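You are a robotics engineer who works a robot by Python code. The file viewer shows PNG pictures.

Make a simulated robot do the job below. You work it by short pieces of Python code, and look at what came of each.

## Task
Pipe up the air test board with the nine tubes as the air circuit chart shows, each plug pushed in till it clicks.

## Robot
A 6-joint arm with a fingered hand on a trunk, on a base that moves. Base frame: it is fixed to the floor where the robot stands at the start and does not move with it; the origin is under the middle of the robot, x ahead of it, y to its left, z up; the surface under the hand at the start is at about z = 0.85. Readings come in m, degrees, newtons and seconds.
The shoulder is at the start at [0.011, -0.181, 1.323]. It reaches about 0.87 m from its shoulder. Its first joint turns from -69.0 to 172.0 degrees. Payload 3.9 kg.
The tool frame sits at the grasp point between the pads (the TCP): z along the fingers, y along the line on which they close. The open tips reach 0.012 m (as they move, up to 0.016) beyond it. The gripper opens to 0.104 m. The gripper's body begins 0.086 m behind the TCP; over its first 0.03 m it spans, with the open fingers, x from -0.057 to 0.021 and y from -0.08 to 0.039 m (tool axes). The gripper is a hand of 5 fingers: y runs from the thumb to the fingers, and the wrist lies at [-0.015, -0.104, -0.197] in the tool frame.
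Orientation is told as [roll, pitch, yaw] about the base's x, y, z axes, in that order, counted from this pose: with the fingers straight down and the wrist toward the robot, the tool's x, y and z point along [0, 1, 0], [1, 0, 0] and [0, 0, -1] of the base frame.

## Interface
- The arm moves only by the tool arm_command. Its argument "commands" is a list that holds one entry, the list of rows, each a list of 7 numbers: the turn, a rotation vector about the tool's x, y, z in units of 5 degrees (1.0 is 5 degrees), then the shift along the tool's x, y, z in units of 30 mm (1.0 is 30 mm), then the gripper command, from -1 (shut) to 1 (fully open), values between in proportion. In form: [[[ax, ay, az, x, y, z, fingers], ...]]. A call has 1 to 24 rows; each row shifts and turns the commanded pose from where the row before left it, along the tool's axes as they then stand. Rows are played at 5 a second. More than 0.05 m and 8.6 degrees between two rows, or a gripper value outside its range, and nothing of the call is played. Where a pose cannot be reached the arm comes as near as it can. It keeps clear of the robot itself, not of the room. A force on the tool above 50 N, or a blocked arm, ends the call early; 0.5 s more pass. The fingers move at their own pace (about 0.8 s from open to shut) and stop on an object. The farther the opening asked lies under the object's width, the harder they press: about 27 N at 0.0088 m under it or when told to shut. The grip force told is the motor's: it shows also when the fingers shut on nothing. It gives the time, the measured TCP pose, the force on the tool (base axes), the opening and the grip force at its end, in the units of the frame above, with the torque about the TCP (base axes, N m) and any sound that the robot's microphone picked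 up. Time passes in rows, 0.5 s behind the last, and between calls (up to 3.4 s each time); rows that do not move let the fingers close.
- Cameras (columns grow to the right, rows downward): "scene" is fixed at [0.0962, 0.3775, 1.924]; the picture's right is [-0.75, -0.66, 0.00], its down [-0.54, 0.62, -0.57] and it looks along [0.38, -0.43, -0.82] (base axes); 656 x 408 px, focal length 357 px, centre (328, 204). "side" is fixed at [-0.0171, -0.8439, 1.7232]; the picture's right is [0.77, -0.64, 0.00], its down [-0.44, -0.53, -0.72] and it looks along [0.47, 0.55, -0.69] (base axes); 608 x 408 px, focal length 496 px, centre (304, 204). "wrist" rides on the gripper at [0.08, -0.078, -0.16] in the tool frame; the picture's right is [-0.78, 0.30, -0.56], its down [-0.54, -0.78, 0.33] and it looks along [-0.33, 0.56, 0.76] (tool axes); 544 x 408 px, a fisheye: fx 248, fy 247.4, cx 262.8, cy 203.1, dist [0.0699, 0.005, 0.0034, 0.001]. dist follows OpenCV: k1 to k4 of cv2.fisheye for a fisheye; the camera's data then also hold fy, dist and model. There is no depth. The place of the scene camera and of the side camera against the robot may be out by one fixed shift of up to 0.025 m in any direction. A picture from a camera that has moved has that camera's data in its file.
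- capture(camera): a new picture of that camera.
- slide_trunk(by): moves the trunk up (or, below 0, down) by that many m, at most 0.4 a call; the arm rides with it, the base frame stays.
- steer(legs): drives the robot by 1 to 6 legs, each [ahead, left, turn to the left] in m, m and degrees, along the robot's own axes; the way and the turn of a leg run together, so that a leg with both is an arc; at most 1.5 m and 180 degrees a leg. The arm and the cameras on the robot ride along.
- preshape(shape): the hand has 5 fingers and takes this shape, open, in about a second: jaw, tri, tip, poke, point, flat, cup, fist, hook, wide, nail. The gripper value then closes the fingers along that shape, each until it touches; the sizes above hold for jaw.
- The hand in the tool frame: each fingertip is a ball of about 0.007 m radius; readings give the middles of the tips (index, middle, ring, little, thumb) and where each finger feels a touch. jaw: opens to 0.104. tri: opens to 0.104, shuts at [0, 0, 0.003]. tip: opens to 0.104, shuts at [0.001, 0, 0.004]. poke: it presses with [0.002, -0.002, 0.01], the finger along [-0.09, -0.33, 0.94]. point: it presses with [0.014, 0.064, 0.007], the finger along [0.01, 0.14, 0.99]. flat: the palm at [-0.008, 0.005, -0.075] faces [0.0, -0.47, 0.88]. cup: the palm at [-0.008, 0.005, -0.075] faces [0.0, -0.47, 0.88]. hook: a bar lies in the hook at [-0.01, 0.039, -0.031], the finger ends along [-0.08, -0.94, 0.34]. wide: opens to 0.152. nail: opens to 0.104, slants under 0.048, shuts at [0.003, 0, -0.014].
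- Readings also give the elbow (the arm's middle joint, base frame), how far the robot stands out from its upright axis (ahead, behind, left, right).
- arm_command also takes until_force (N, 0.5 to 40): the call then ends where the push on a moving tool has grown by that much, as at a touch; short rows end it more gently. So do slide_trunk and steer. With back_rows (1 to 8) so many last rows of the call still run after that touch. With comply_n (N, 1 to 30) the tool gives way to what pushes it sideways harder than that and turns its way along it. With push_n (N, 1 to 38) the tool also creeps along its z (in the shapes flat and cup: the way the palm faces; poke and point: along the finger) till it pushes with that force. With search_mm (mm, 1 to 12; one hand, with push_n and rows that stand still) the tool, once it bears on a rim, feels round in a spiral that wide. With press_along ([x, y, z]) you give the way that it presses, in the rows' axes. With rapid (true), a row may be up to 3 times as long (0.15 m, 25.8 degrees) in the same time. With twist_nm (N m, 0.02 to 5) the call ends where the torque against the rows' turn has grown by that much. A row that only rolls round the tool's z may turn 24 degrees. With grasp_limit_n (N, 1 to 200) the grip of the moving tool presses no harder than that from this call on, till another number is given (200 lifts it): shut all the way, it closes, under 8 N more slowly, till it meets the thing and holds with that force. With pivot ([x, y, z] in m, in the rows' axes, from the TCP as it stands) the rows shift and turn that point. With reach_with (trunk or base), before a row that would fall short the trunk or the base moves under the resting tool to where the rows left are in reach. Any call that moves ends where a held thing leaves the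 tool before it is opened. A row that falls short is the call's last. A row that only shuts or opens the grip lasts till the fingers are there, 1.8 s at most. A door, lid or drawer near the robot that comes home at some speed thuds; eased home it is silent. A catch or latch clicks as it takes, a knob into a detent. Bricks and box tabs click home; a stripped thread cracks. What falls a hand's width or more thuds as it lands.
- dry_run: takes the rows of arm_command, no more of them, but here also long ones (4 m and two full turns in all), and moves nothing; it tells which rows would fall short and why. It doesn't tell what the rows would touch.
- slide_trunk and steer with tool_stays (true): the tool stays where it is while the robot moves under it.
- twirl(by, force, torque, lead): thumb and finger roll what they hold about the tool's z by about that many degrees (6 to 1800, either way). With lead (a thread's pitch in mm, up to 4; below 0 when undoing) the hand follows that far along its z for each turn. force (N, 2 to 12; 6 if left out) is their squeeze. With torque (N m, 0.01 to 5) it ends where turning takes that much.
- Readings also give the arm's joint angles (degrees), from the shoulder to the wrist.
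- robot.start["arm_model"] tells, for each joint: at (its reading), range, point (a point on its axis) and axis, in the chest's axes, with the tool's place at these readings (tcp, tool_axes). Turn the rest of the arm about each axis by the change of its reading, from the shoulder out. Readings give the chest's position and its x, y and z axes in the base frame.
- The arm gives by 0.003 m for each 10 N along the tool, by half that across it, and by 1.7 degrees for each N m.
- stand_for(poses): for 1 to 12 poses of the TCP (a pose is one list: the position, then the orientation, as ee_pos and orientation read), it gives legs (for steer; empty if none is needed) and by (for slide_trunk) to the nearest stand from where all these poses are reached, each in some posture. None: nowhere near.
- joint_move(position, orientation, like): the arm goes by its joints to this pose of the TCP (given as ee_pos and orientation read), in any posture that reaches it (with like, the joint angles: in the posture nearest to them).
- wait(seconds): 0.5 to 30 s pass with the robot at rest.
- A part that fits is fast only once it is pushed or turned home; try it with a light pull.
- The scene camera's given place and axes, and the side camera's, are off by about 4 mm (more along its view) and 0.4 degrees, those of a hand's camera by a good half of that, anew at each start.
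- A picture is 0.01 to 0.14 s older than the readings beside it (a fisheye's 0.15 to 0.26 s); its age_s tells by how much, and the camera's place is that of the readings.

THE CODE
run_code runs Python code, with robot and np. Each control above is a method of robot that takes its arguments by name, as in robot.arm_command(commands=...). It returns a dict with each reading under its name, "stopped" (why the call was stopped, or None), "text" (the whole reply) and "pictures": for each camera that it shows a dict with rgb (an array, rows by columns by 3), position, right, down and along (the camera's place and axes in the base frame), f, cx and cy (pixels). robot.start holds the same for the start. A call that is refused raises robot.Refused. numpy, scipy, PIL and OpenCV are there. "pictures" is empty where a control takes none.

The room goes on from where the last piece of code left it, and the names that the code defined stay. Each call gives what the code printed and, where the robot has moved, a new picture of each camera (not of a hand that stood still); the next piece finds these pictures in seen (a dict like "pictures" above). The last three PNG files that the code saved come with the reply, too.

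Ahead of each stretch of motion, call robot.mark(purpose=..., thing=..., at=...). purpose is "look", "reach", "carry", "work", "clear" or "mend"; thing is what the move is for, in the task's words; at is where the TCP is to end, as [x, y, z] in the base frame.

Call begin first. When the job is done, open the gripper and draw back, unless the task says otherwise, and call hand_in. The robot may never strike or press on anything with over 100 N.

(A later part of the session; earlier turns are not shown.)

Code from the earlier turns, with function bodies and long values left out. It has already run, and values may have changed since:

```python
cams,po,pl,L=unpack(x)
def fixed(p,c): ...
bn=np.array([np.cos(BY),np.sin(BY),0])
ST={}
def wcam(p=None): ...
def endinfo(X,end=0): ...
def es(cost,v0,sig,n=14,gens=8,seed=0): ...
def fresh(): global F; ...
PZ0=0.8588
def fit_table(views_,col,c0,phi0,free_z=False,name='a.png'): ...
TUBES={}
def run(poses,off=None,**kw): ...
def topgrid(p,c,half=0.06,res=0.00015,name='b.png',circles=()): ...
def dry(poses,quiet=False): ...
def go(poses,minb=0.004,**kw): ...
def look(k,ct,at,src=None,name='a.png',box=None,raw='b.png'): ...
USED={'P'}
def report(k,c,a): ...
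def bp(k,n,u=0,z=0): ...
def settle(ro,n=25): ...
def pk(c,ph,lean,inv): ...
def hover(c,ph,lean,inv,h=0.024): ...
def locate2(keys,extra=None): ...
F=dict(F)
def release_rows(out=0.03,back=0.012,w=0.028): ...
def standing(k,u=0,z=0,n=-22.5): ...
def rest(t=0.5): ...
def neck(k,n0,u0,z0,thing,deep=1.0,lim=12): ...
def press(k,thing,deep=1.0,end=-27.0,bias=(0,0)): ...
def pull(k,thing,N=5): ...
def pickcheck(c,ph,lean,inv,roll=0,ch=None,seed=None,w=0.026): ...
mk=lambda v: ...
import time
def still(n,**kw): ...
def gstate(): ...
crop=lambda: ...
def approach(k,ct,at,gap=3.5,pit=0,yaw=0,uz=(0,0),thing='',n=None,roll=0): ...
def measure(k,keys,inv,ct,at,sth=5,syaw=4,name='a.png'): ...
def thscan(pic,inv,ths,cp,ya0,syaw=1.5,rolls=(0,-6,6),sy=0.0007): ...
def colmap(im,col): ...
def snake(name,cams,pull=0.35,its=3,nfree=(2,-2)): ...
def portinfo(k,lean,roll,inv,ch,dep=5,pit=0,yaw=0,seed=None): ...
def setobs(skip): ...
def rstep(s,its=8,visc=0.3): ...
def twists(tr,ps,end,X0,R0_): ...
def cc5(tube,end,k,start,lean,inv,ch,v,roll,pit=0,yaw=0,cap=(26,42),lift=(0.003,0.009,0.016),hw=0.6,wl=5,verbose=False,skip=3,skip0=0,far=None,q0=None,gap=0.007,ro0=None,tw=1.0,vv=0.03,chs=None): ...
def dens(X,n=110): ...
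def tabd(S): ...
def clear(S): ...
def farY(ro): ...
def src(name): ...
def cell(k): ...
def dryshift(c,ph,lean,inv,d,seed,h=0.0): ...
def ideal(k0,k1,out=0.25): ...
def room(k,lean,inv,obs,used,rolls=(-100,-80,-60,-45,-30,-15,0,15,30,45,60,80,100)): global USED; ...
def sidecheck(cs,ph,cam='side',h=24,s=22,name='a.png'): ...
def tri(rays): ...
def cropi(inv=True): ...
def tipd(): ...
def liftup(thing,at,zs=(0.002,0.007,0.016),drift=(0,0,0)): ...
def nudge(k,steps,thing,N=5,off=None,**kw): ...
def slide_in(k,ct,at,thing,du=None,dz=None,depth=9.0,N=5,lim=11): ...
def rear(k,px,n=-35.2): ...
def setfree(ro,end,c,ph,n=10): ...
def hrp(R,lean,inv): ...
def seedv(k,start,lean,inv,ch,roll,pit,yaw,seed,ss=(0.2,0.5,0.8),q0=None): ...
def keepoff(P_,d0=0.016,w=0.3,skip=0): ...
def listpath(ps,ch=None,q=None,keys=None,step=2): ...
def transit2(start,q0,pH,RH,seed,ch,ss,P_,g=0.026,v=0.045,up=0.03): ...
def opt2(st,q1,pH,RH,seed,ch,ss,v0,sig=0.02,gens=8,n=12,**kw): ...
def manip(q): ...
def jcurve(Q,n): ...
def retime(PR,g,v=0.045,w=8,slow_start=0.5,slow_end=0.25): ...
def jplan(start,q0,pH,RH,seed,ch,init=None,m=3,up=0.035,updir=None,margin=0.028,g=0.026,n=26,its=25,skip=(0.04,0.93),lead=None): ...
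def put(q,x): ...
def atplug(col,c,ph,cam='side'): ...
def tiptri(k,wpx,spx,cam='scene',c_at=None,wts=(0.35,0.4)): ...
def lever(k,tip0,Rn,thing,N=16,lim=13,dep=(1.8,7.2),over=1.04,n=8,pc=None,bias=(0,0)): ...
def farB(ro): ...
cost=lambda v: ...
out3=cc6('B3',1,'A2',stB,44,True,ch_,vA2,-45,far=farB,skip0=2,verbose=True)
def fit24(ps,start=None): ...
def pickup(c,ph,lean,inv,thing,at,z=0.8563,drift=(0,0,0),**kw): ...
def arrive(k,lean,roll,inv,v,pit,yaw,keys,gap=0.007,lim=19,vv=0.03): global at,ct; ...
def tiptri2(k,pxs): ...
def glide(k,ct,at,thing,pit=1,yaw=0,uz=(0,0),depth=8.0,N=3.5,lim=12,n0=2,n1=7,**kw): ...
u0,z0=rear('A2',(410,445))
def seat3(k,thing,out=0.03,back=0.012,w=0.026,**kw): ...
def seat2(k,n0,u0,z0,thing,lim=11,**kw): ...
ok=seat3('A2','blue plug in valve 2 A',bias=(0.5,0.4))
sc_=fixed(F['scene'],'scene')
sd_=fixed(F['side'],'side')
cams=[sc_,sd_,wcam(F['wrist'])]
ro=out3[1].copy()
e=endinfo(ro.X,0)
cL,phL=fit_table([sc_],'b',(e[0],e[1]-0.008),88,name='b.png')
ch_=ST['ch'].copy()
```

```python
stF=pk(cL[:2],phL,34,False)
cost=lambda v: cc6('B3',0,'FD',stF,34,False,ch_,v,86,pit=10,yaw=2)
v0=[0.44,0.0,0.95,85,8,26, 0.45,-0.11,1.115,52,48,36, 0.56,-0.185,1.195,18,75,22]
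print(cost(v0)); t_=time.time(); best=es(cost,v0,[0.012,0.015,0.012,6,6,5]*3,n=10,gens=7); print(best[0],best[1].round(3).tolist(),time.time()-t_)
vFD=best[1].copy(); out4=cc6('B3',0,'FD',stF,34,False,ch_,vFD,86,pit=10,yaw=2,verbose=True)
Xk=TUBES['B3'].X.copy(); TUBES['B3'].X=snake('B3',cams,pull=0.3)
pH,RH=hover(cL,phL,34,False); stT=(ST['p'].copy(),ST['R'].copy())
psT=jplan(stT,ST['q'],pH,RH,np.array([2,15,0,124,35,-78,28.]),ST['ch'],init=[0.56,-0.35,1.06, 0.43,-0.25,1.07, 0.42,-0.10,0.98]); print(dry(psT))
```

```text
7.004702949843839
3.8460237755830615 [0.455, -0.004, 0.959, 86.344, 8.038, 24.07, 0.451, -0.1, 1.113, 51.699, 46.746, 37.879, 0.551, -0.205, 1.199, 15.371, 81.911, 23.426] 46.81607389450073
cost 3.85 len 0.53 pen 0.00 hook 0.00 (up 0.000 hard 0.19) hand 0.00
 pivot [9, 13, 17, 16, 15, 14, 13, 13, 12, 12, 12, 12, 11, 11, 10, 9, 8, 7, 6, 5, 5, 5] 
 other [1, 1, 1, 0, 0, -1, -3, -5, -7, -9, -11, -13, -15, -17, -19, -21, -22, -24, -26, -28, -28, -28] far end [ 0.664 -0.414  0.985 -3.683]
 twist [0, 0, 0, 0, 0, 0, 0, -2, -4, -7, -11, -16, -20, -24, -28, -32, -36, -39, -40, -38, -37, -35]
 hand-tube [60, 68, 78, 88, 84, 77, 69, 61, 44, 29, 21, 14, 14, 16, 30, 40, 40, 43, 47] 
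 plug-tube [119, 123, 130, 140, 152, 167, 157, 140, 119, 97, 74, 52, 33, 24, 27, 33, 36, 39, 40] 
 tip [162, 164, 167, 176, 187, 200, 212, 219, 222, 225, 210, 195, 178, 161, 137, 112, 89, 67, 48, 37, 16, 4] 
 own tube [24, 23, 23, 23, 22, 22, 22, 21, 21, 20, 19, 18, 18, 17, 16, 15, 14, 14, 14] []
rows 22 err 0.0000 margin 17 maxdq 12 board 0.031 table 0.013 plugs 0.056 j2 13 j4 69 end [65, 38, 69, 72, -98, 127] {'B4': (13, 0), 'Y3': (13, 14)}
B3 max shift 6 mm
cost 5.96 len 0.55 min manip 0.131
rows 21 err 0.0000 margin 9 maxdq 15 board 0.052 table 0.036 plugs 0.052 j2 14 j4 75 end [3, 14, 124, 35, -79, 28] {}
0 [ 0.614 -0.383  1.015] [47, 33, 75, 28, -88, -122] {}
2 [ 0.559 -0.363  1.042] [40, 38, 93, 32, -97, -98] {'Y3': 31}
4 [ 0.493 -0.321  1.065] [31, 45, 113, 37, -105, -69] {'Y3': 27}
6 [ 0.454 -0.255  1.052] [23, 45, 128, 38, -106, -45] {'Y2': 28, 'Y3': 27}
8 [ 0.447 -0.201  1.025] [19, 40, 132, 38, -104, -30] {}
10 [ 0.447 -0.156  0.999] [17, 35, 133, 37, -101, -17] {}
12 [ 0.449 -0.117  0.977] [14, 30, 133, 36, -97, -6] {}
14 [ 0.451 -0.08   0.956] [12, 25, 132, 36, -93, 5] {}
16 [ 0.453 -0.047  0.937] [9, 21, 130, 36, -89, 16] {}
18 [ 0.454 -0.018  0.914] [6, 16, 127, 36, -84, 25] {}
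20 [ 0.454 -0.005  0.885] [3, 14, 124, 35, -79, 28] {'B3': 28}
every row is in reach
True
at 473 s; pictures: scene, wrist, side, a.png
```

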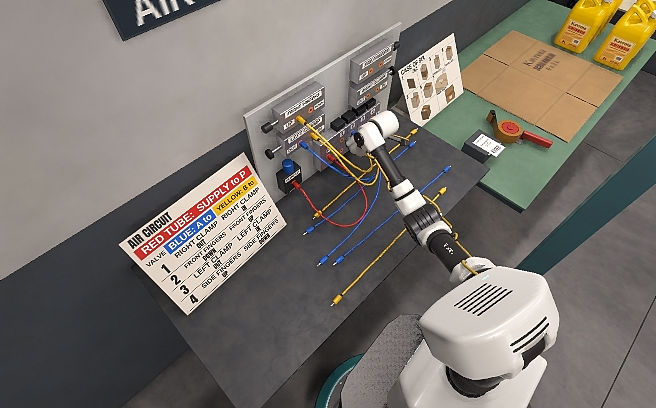

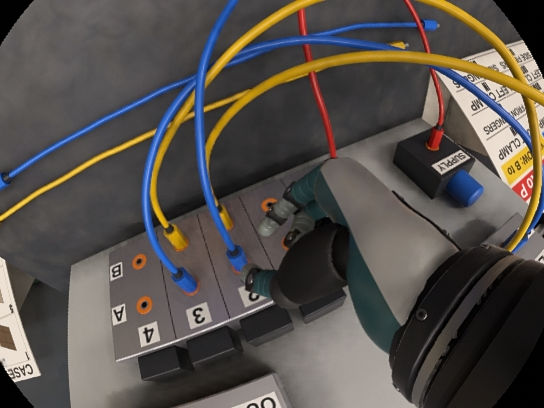

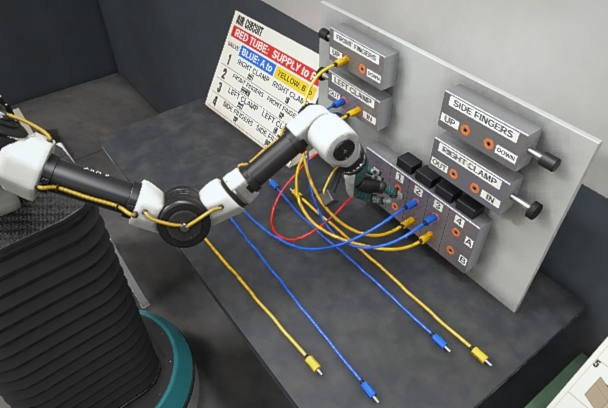

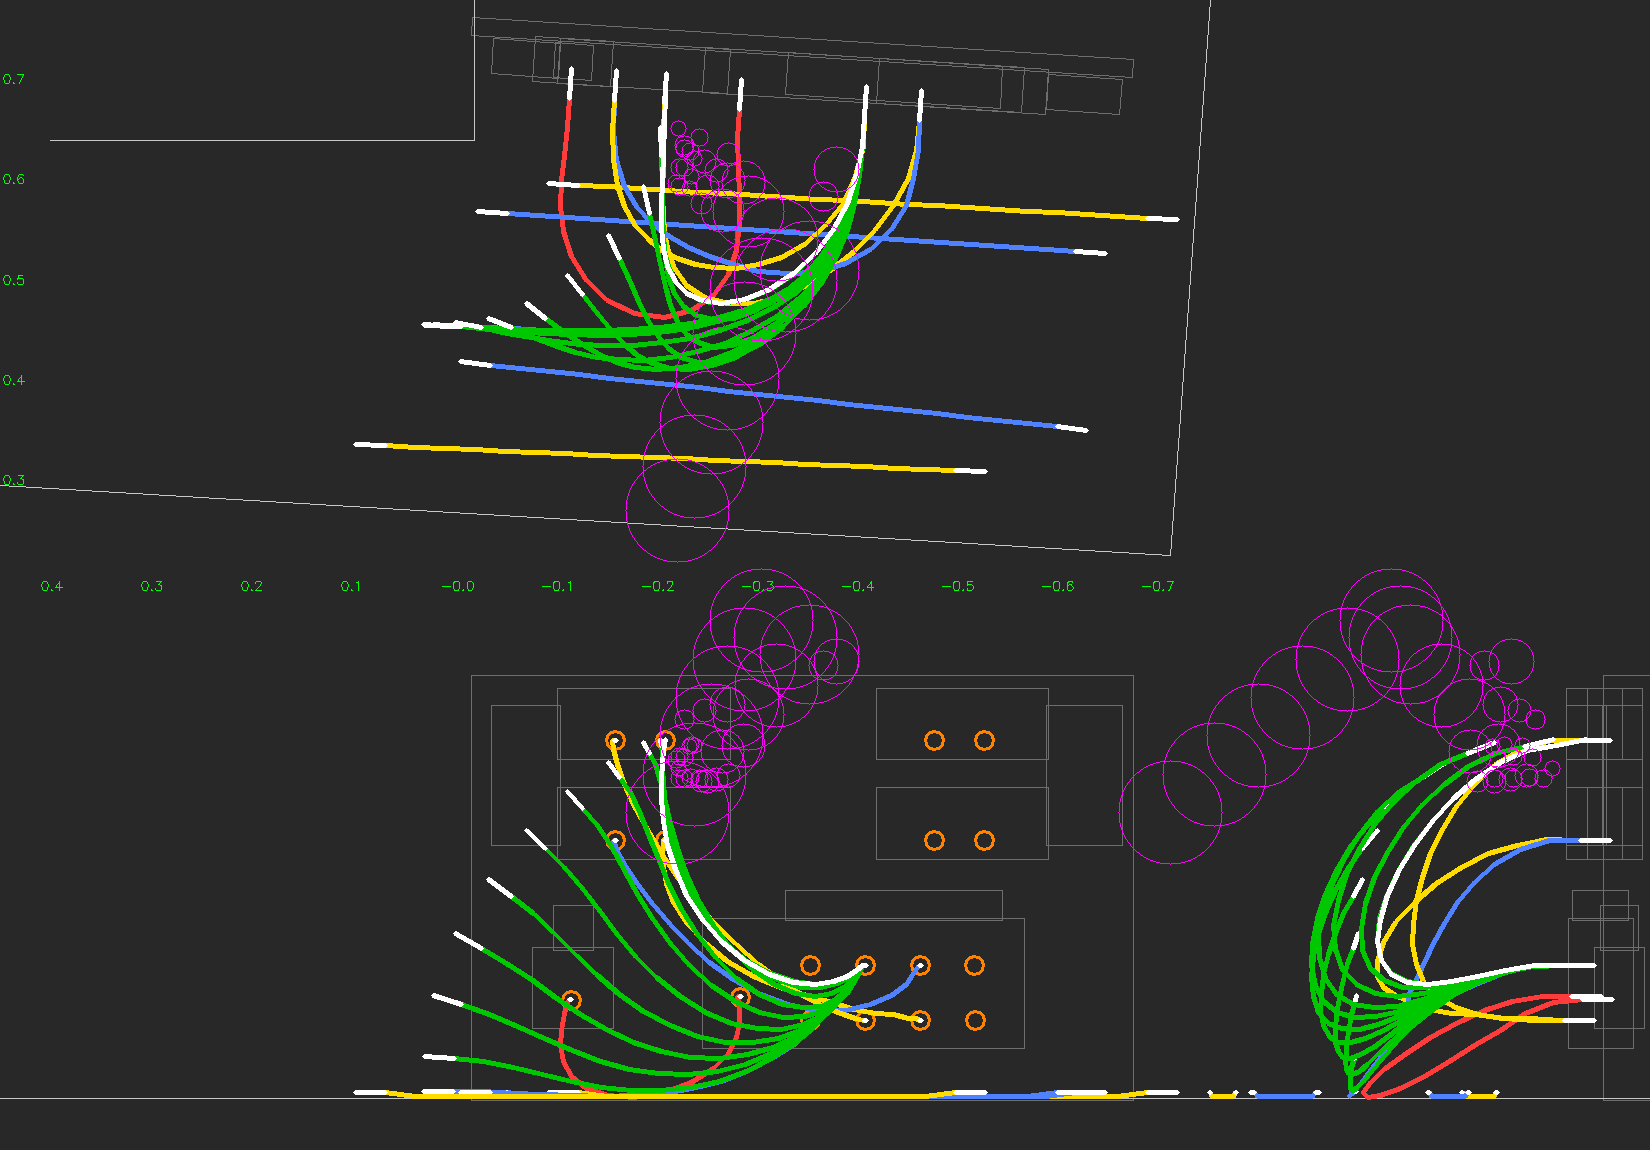

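```python
robot.mark(purpose='reach',thing='blue tube plug for FRONT FINGERS DOWN',at=pH.tolist())
r=go(psT)
if r: cW,phW,X_=atplug('b',cL,phL,'scene')
TUBES['B3'].X=Xk
vFD=np.array([0.45,-0.005,0.96,86,8,25, 0.435,-0.11,1.12,52,48,37, 0.54,-0.21,1.205,15,82,22])
out4=cc6('B3',0,'FD',stF,34,False,ch_,vFD,86,pit=10,yaw=2,verbose=True); sidecheck([np.array([cW[0],cW[1],PZ0]),cL],phW,cam='scene',h=20,s=22)
```

```text
rows 21 ikerr 0.0000 limit margin 9 maxdq 15 board 0.052 table 0.036 min j4 75 min|j6| 79 end [3, 14, 124, 35, -79, 28]
t 478.0 p [0.4537, -0.0046, 0.8847] o [33.8, -0.2, -2.2] F [-0.1, -0.6, -0.6] w 0.0281 0.0 q [4, 13, 124, 35, -79, 27] | joints allow a turn about the tool's z of: [50.0, -120.0] / stops so far: 1, the hardest at 84 N
   off goal mm [-0.6  0.9 -0.7] deg [-0.2 -0.2  0.3]
plug [ 0.4558 -0.0015  0.8588] heading 91.5 [1.3 1.6 4. ]
refined [ 0.4543 -0.0016  0.8588] heading 88.6 [-1.4 -0.1 -2.9  8.5 -0.5 -0. ] cost 0.12
tri [ 0.4532 -0.0019  0.8619] [0.1, 0.2]
cost 4.18 len 0.55 pen 0.16 hook 0.00 (up 0.000 hard 0.19) hand 0.00
 pivot [9, 13, 17, 16, 15, 13, 13, 12, 12, 13, 12, 12, 11, 11, 10, 9, 8, 7, 6, 5, 5, 5, 5] 
 other [1, 1, 1, 0, -1, -2, -3, -5, -7, -9, -11, -14, -16, -18, -20, -21, -23, -24, -26, -27, -28, -28, -28] far end [ 0.664 -0.414  0.985 -3.683]
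 twist [0, 0, 0, 0, 0, -1, -1, -3, -5, -9, -13, -18, -22, -27, -31, -35, -39, -42, -44, -42, -39, -37, -35]
 hand-tube [60, 68, 79, 93, 88, 82, 75, 72, 56, 44, 38, 33, 27, 27, 30, 39, 44, 41, 44, 47] 
 plug-tube [119, 124, 131, 141, 154, 168, 162, 149, 130, 112, 92, 72, 54, 39, 35, 36, 36, 38, 39, 40] 
 tip [162, 164, 167, 176, 189, 202, 217, 225, 229, 236, 224, 212, 198, 183, 162, 137, 114, 91, 69, 50, 36, 16, 4] 
 own tube [24, 23, 23, 22, 22, 22, 22, 21, 21, 20, 19, 18, 17, 17, 16, 15, 15, 14, 14, 14] []
rows 23 err 0.0000 margin 17 maxdq 18 board 0.031 table 0.013 plugs 0.056 j2 13 j4 69 end [65, 38, 69, 72, -98, 127] {'B4': (13, 0)}
at 479 s; pictures: scene, wrist, side, b.png, a.png
```

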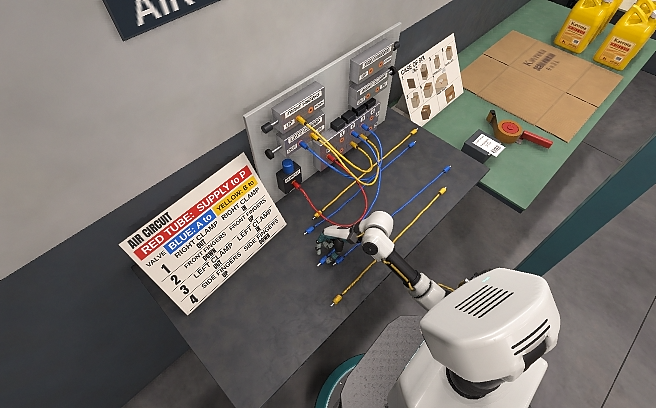

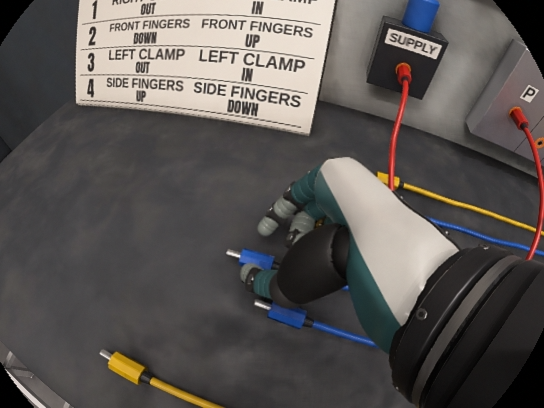

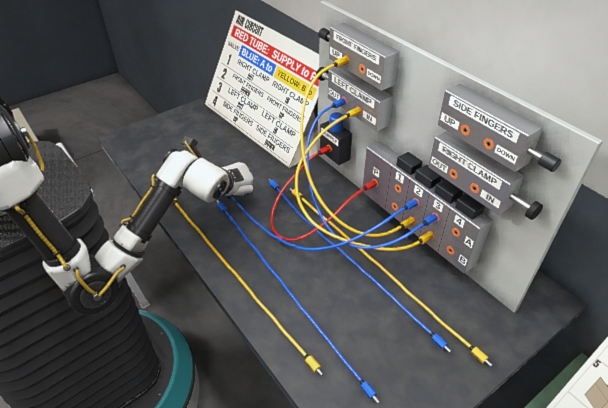

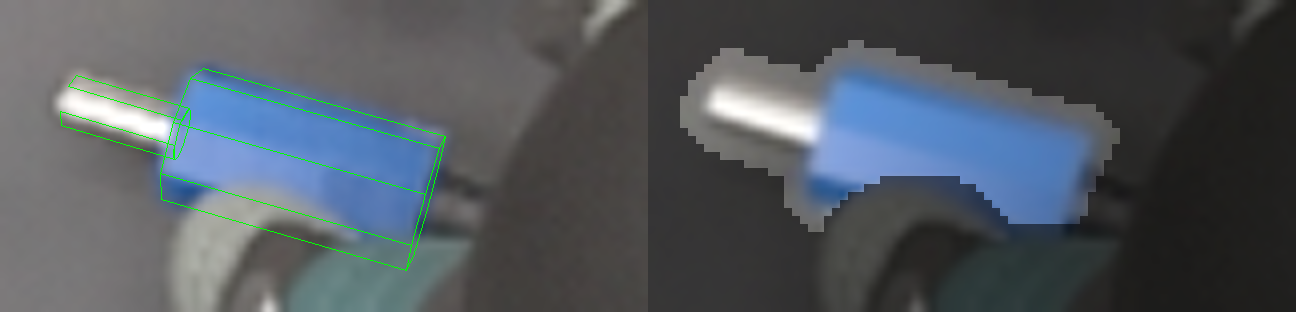

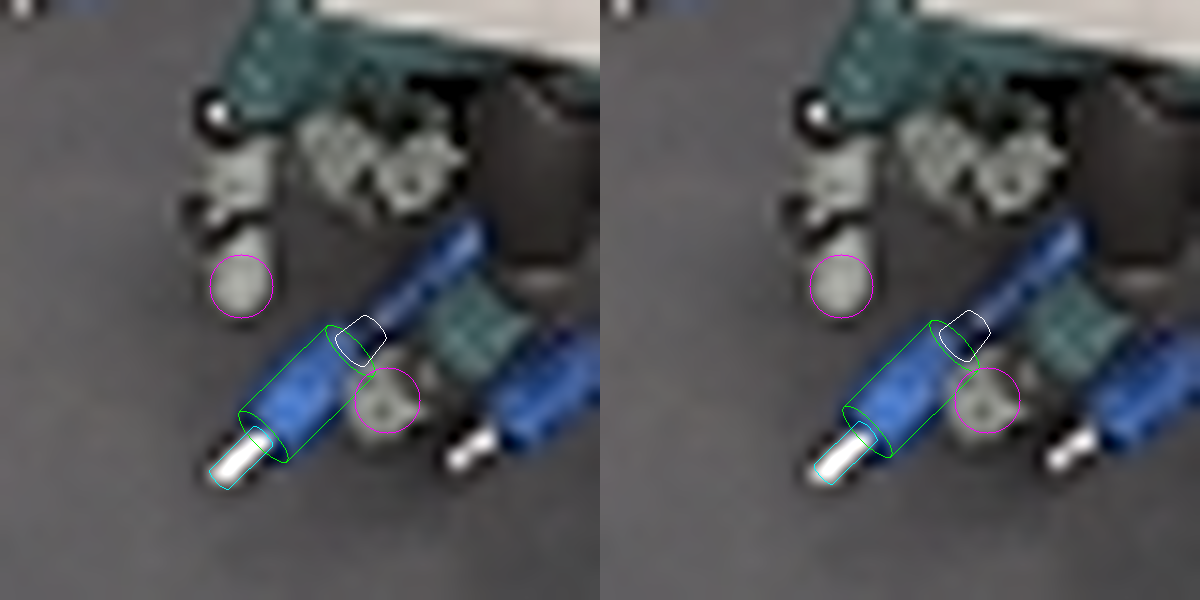

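```python
vFD=np.array([0.452,-0.005,0.96,86,8,25, 0.445,-0.104,1.116,52,48,37, 0.544,-0.208,1.203,15,82,22])
ok=pickup(np.array([0.4542,-0.0018,PZ0]),88.5,34,False,'blue tube plug to FRONT FINGERS DOWN',po['FD']-bn*0.035); print(ok)
if ok: r=arrive('FD',34,86,False,vFD,9,0,['FD'],gap=0.009,lim=20)
```

```text
rows 7 ikerr 0.0000 limit margin 21 maxdq 1 board 0.146 table 0.010 min j4 120 min|j6| 75 end [2, 13, 120, 36, -75, 24]
t 480.8 p [0.4504, -0.0073, 0.8615] o [33.9, -0.3, -1.7] F [-0.6, 0.0, 4.5] w 0.019 6.6 q [2, 12, 121, 35, -76, 24] | mean force: [-0.63, -0.14, 4.42] / touch: [[-0.0008, 0.0088, 0.0047], -, -, -, [0.0008, -0.0088, 0.0041]] / joints allow a turn about the tool's z of: [30.0, -120.0] / stops so far: 1, the hardest at 84 N
   off goal mm [-3.2 -2.1  2.6] deg [-0.1 -0.3 -0.2]
tips [0.0015, 0.0114, 0.0033] [0.0021, -0.0132, 0.0019]
t 480.8 w 19.0 g 6.6 tips 24.6 [ 1.5 11.4  3.3] [  2.1 -13.2   1.9] [[-0.0008, 0.0088, 0.0047], -, -, -, [0.0008, -0.0088, 0.0041]]
t 482.3 p [0.4512, -0.0064, 0.8739] o [33.9, -0.2, -1.8] F [0.3, -0.7, 0.1] w 0.0158 4.4 q [3, 13, 123, 36, -78, 26] | touch: [[0.0012, 0.0078, 0.003], -, -, -, [0.0005, -0.0068, 0.0029]] / joints allow a turn about the tool's z of: [30.0, -120.0] / stops so far: 1, the hardest at 84 N
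   off goal mm [ 0.8  0.9 -3.6] deg [ 0.   0.1 -0.1]
t 482.3 w 15.8 g 4.4 tips 25.8 [ 0.7 12.6  2.7] [  0.7 -13.2   3.2] [[0.0012, 0.0078, 0.003], -, -, -, [0.0005, -0.0068, 0.0029]]
True
rows 20 ikerr 0.0000 limit margin 18 maxdq 11 board 0.033 table 0.035 min j4 71 min|j6| 44 end [64, 38, 71, 71, -97, 130]
t 487.7 p [0.6538, -0.2155, 1.2062] o [101.1, 80.0, -26.6] F [0.5, 0.2, 0.1] w 0.014 9.1 q [64, 38, 72, 71, -98, 130] | touch: [[0.0012, 0.0074, 0.0035], -, -, -, [0.0033, -0.0069, 0.0024]] / joints allow a turn about the tool's z of: [30.0, -100.0] / stops so far: 1, the hardest at 84 N
   off goal mm [ 1.4 -0.6  1.4] deg [ 0.1 -0.2  0.3]
t 487.7 w 14.0 g 9.1 tips 24.4 [ 1.2 12.   3.9] [  3.6 -12.4   1.7] [[0.0012, 0.0074, 0.0035], -, -, -, [0.0033, -0.0069, 0.0024]]
t 488.3 w 13.1 g 8.9 tips 24.5 [ 1.2 12.   3.9] [  2.7 -12.5   3.1] [[0.001, 0.0083, 0.0027], -, -, -, [0.0017, -0.0075, 0.0028]]
hand [ 0.6525 -0.2157  1.2069] shift [-0.1  0.2  0.2] ['FD']
held [ 2.3  0.4  3.7 30.  -2.6  2.2] cost 0.393 [(1.0, 31.8, -1.8), (1.01, 28.2, -3.5), (1.08, 31.9, 0.2), (1.09, 32.0, -0.0)]
tip (n,u,z) mm [-7.1 -3.   2.5] pitch 12.0 yaw -3.7
at 489 s; pictures: scene, wrist, side, b.png, a.png
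```

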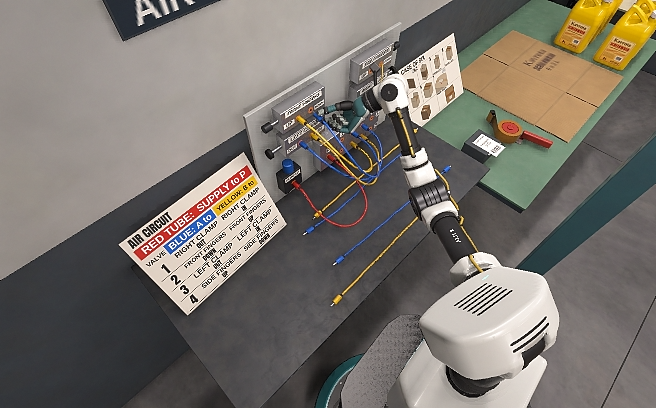

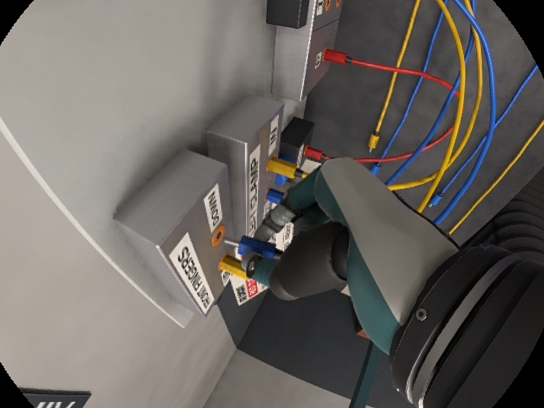

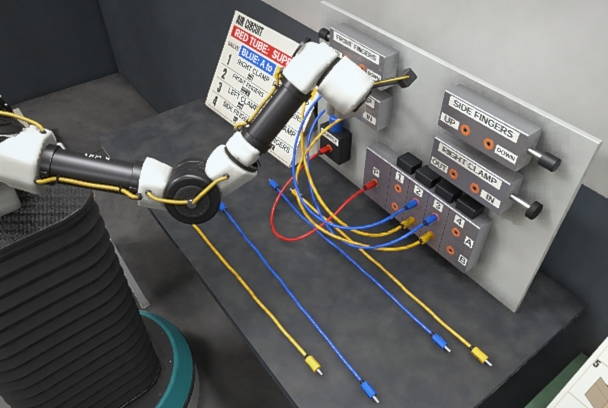

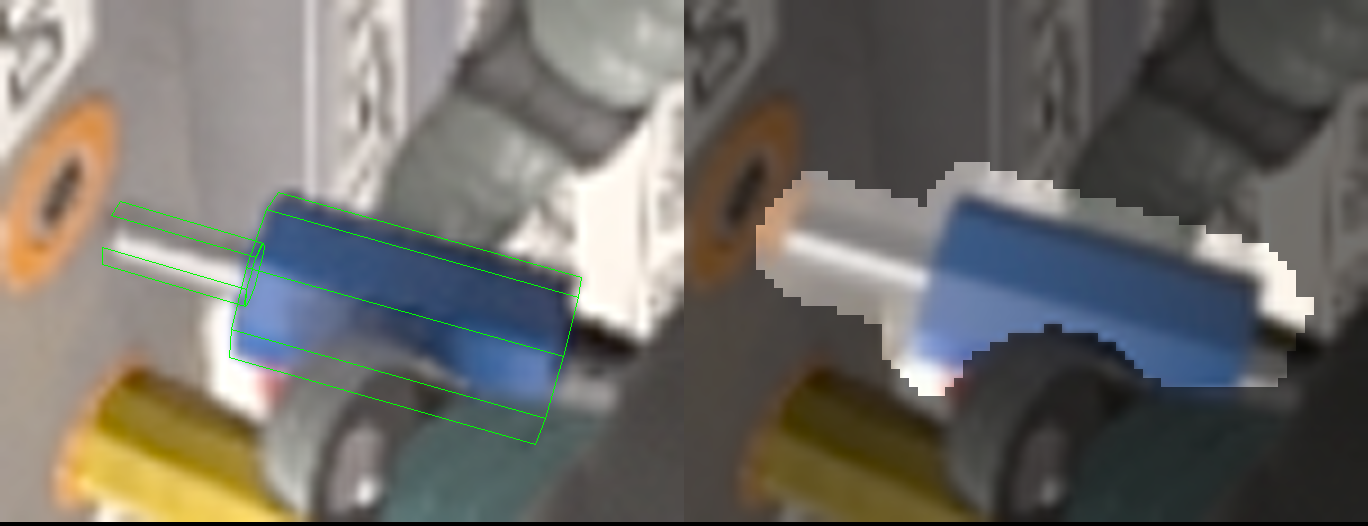

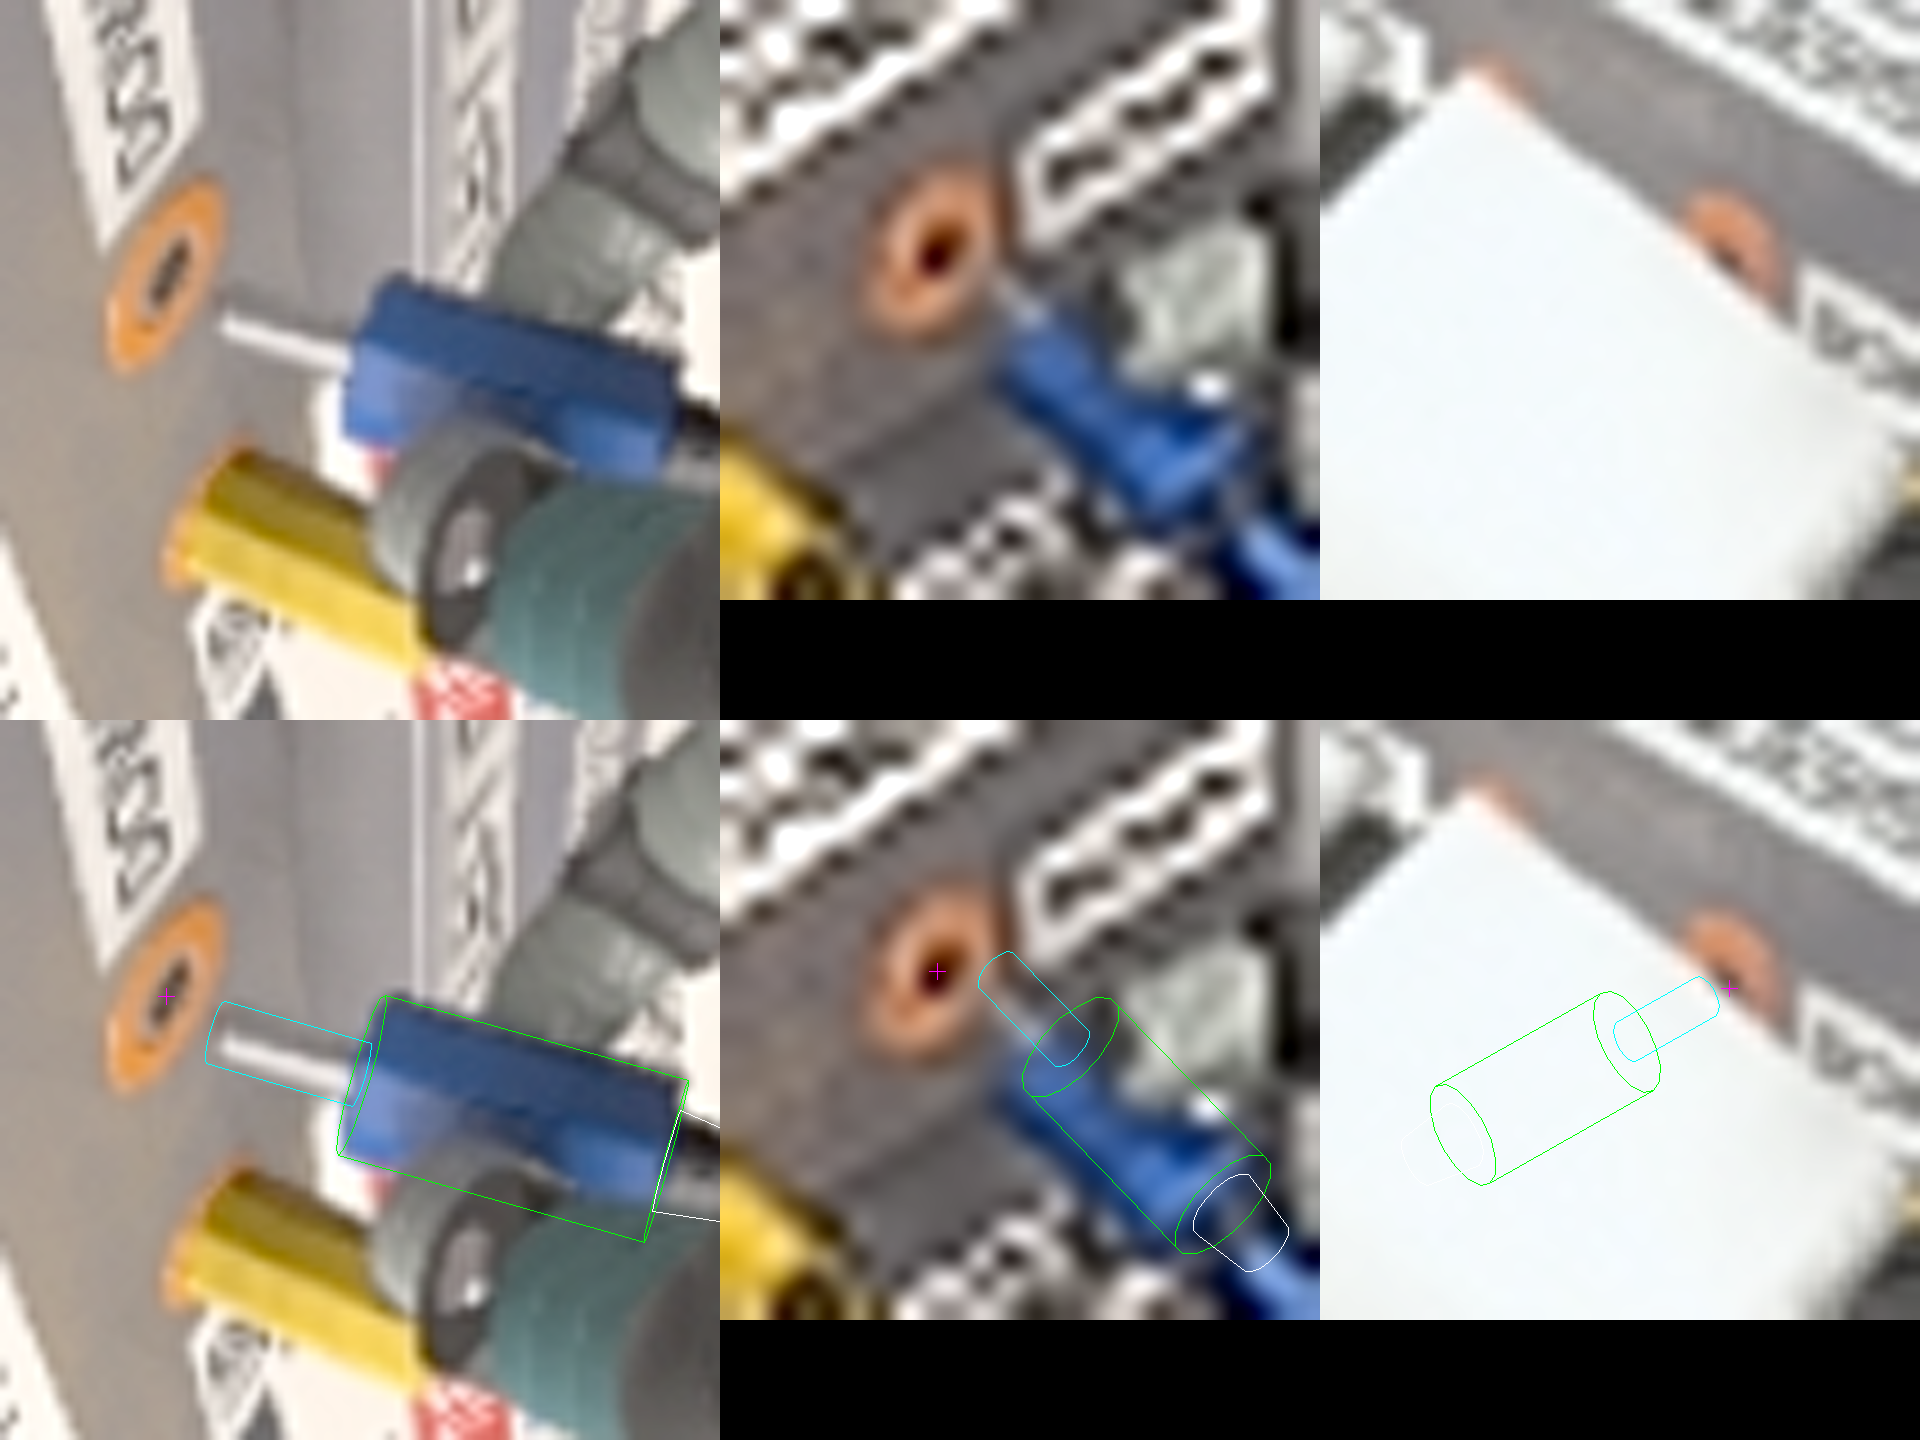

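```python
def axis2(k,front,rear_,cam='scene'):
    a_=tiptri2(k,{'wrist':front[0],cam:front[1]}); b_=tiptri2(k,{'wrist':rear_[0],cam:rear_[1]})
    A,B=bp(k,*a_),bp(k,*b_); aw=(A-B)/np.linalg.norm(A-B); c_,t_=ST['R'].T@((A+B)/2-ST['p']),ST['R'].T@aw
    print('len %.1f'%(np.linalg.norm(A-B)*1000),'ct',(c_*1000).round(1),'th %.1f ya %.1f'%(np.degrees(np.arctan2(t_[2],abs(t_[0]))),np.degrees(np.arcsin(t_[1])))); report(k,c_,t_); return c_,t_
c_,a_=axis2('FD',((364,358),(1048,336)),((666,440),(1203,474)))
tiptri2('FD',{'wrist':(222,314),'scene':(988,268)})
K_='FD'; o_=thscan(F['wrist'],False,(28,32,36,40),c_,-1,syaw=4)
look('FD',c_,a_,F)
```

```text
tip [-19.9   0.3  -1.3] res [-0.2  0.   0.5  0.6]
tip [-47.2   0.3  -6.5] res [-0.5  0.1  1.4  1.4]
len 27.8 ct [1.6 1.  5.2] th 33.9 ya -1.5
tip (n,u,z) mm [-6.5  0.4  1.2] pitch 10.6 yaw 0.2
tip [-7.  -1.2  1.5] res [ 0.1 -0.  -0.2 -0.3]
th 28 cost 1.013 [ 1.5  1.4  5.8 -3.5  2. ] [-6.6 -1.8  1.9]
th 32 cost 1.000 [ 1.3  1.2  5.3 -1.8  1.5] [-6.7 -0.2  1.1]
th 36 cost 1.038 [1.7 0.9 4.6 0.1 1.9] [-6.7  0.9  0.4]
th 40 cost 1.074 [1.  1.5 5.7 1.8 0.9] [-6.5  4.  -1.2]
at 489 s; pictures: a.png
```

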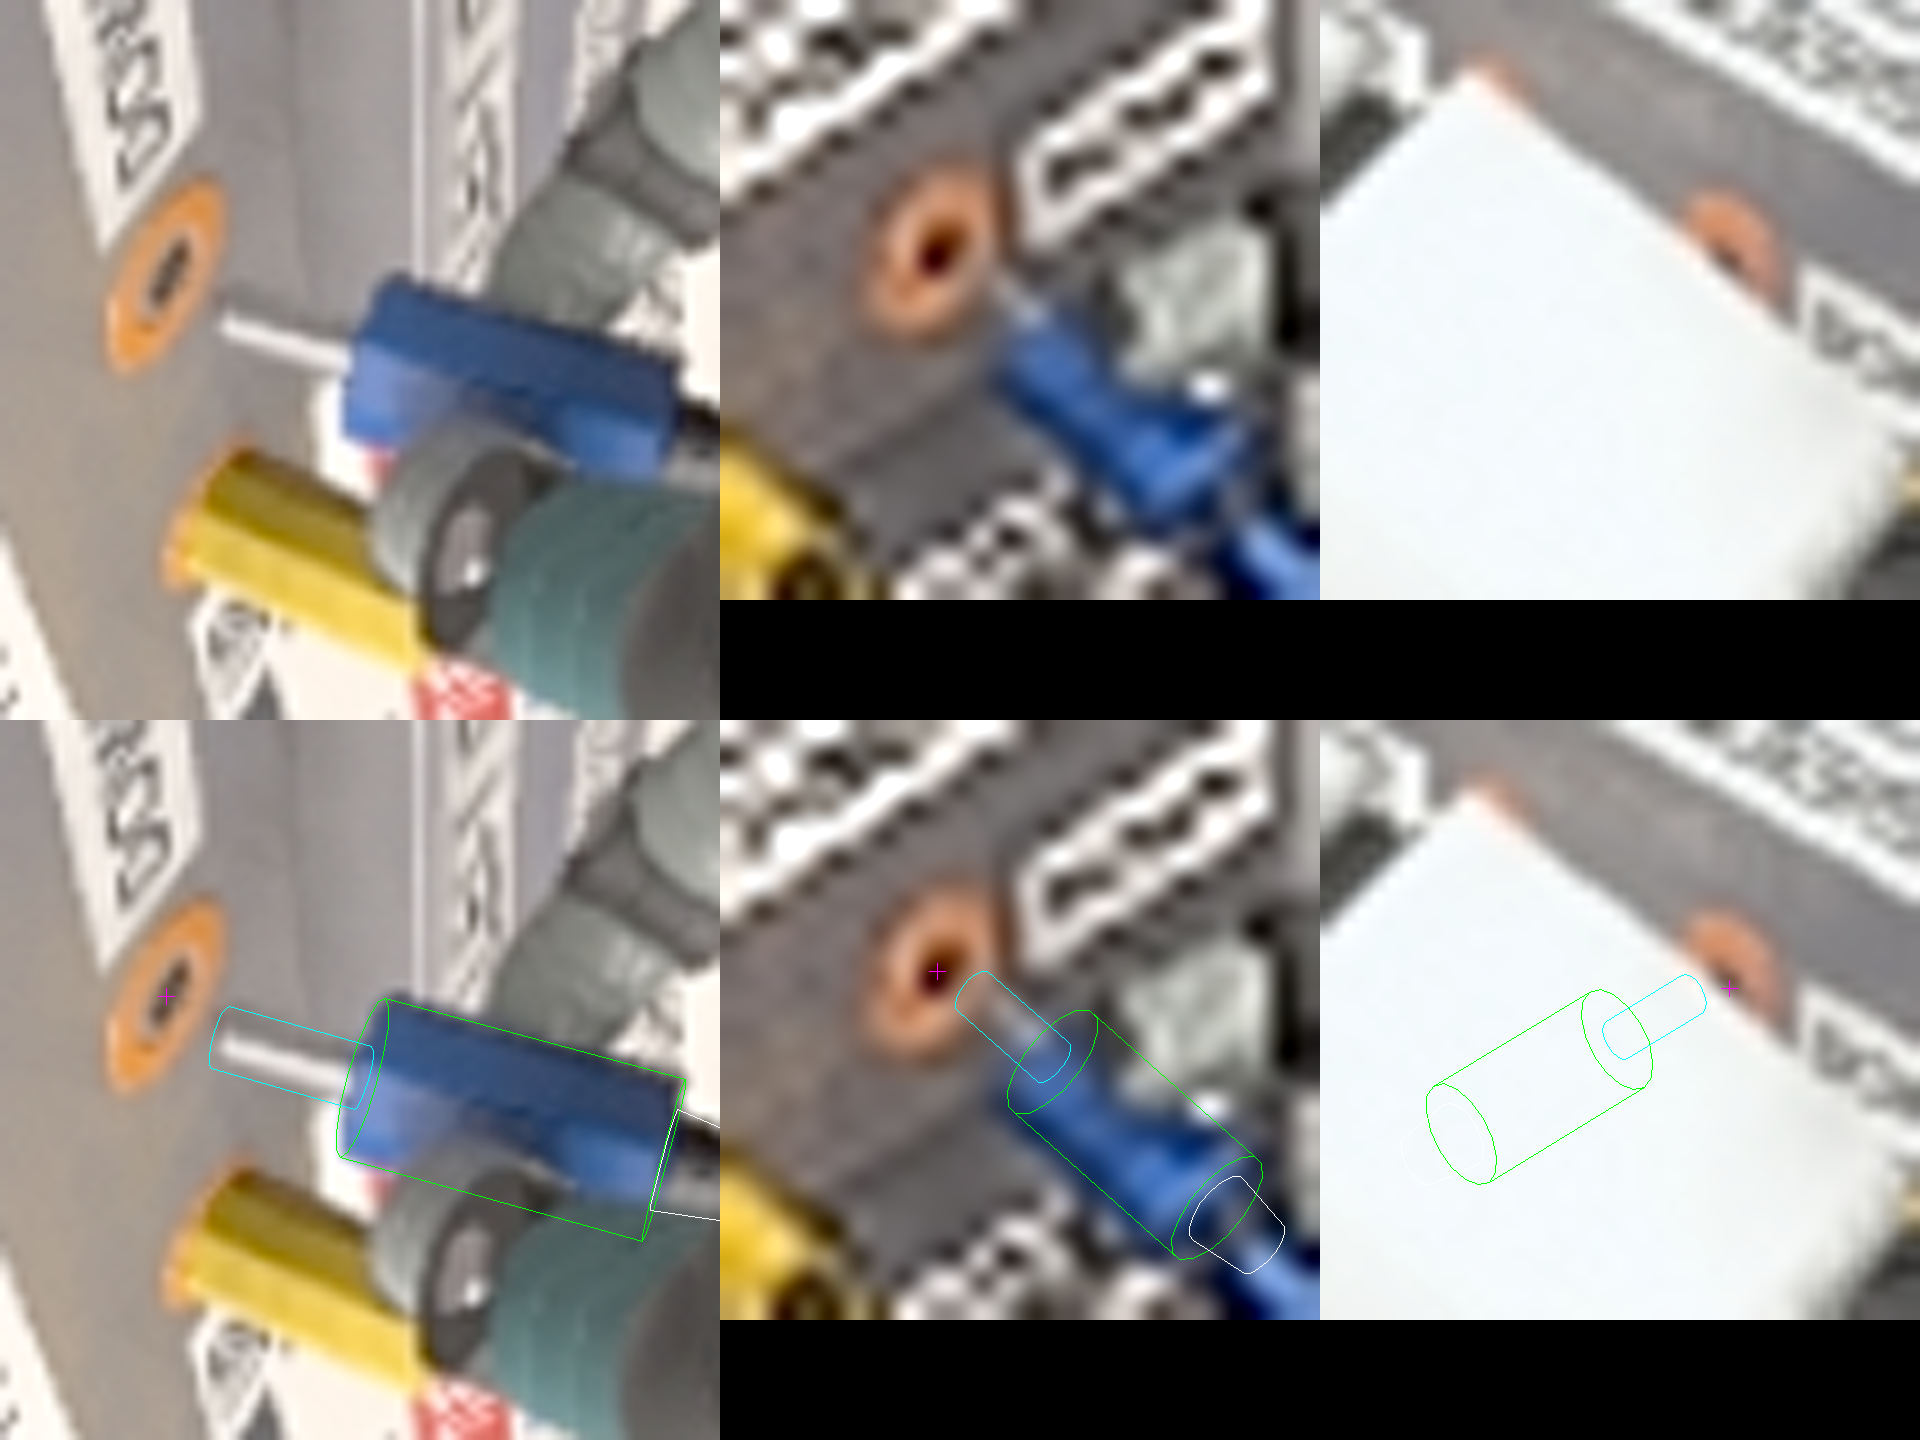

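```python
ct,at=o_[1][3]; report('FD',ct,at)
r=glide('FD',ct,at,'blue plug into FRONT FINGERS DOWN',pit=4,uz=(0,-0.5),lim=15,n0=3,N=3.2)
ct,at=measure('FD',['FD'],False,ct,at,sth=3); print(ST['r']['wrist_force'])
```

```text
tip (n,u,z) mm [-6.7 -0.2  1.1] pitch 11.0 yaw -1.7
rows 10 ikerr 0.0000 limit margin 9 maxdq 4 board 0.020 table 0.241 min j4 55 min|j6| 100 end [76, 33, 55, 63, -105, 125]
t 491.1 p [0.6595, -0.2156, 1.2073] o [58.3, 85.7, -67.8] F [-2.9, -0.1, -0.6] w 0.0127 8.6 q [73, 34, 60, 64, -106, 128] | touch: [[0.0012, 0.0086, 0.0031], -, -, -, [0.0009, -0.007, 0.0024]] / joints allow a turn about the tool's z of: [10.0, -110.0] / stops so far: 1, the hardest at 84 N / stopped in row 8: the force on the tool changed by as much as was asked; the commanded pose now lies on the row's line, as far along as the tool got
   off goal mm [-7.4  1.6 -1.8] deg [-0.1  0.3 -0.2]
t 491.6 w 13.5 g 14.9 tips 24.9 [ 1.1 12.2  2.8] [  1.7 -12.7   2.3] [[0.001, 0.0078, 0.0024], -, -, -, [0.002, -0.0074, 0.003]]
hand [ 0.6595 -0.2144  1.2079] shift [-0.4  0.2  0.1] ['FD']
held [ 0.4  1.6  5.  33.7 -8.  -1. ] cost 0.384 [(1.0, 30.5, -9.5), (1.0, 34.6, -7.9), (1.0, 34.7, -7.3), (1.01, 35.2, -7.3)]
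tip (n,u,z) mm [-0.8  3.6  0.5] pitch 9.7 yaw 2.1
[-2.7, 0.4, 1.2]
at 492 s; pictures: scene, wrist, side, b.png, a.png
```

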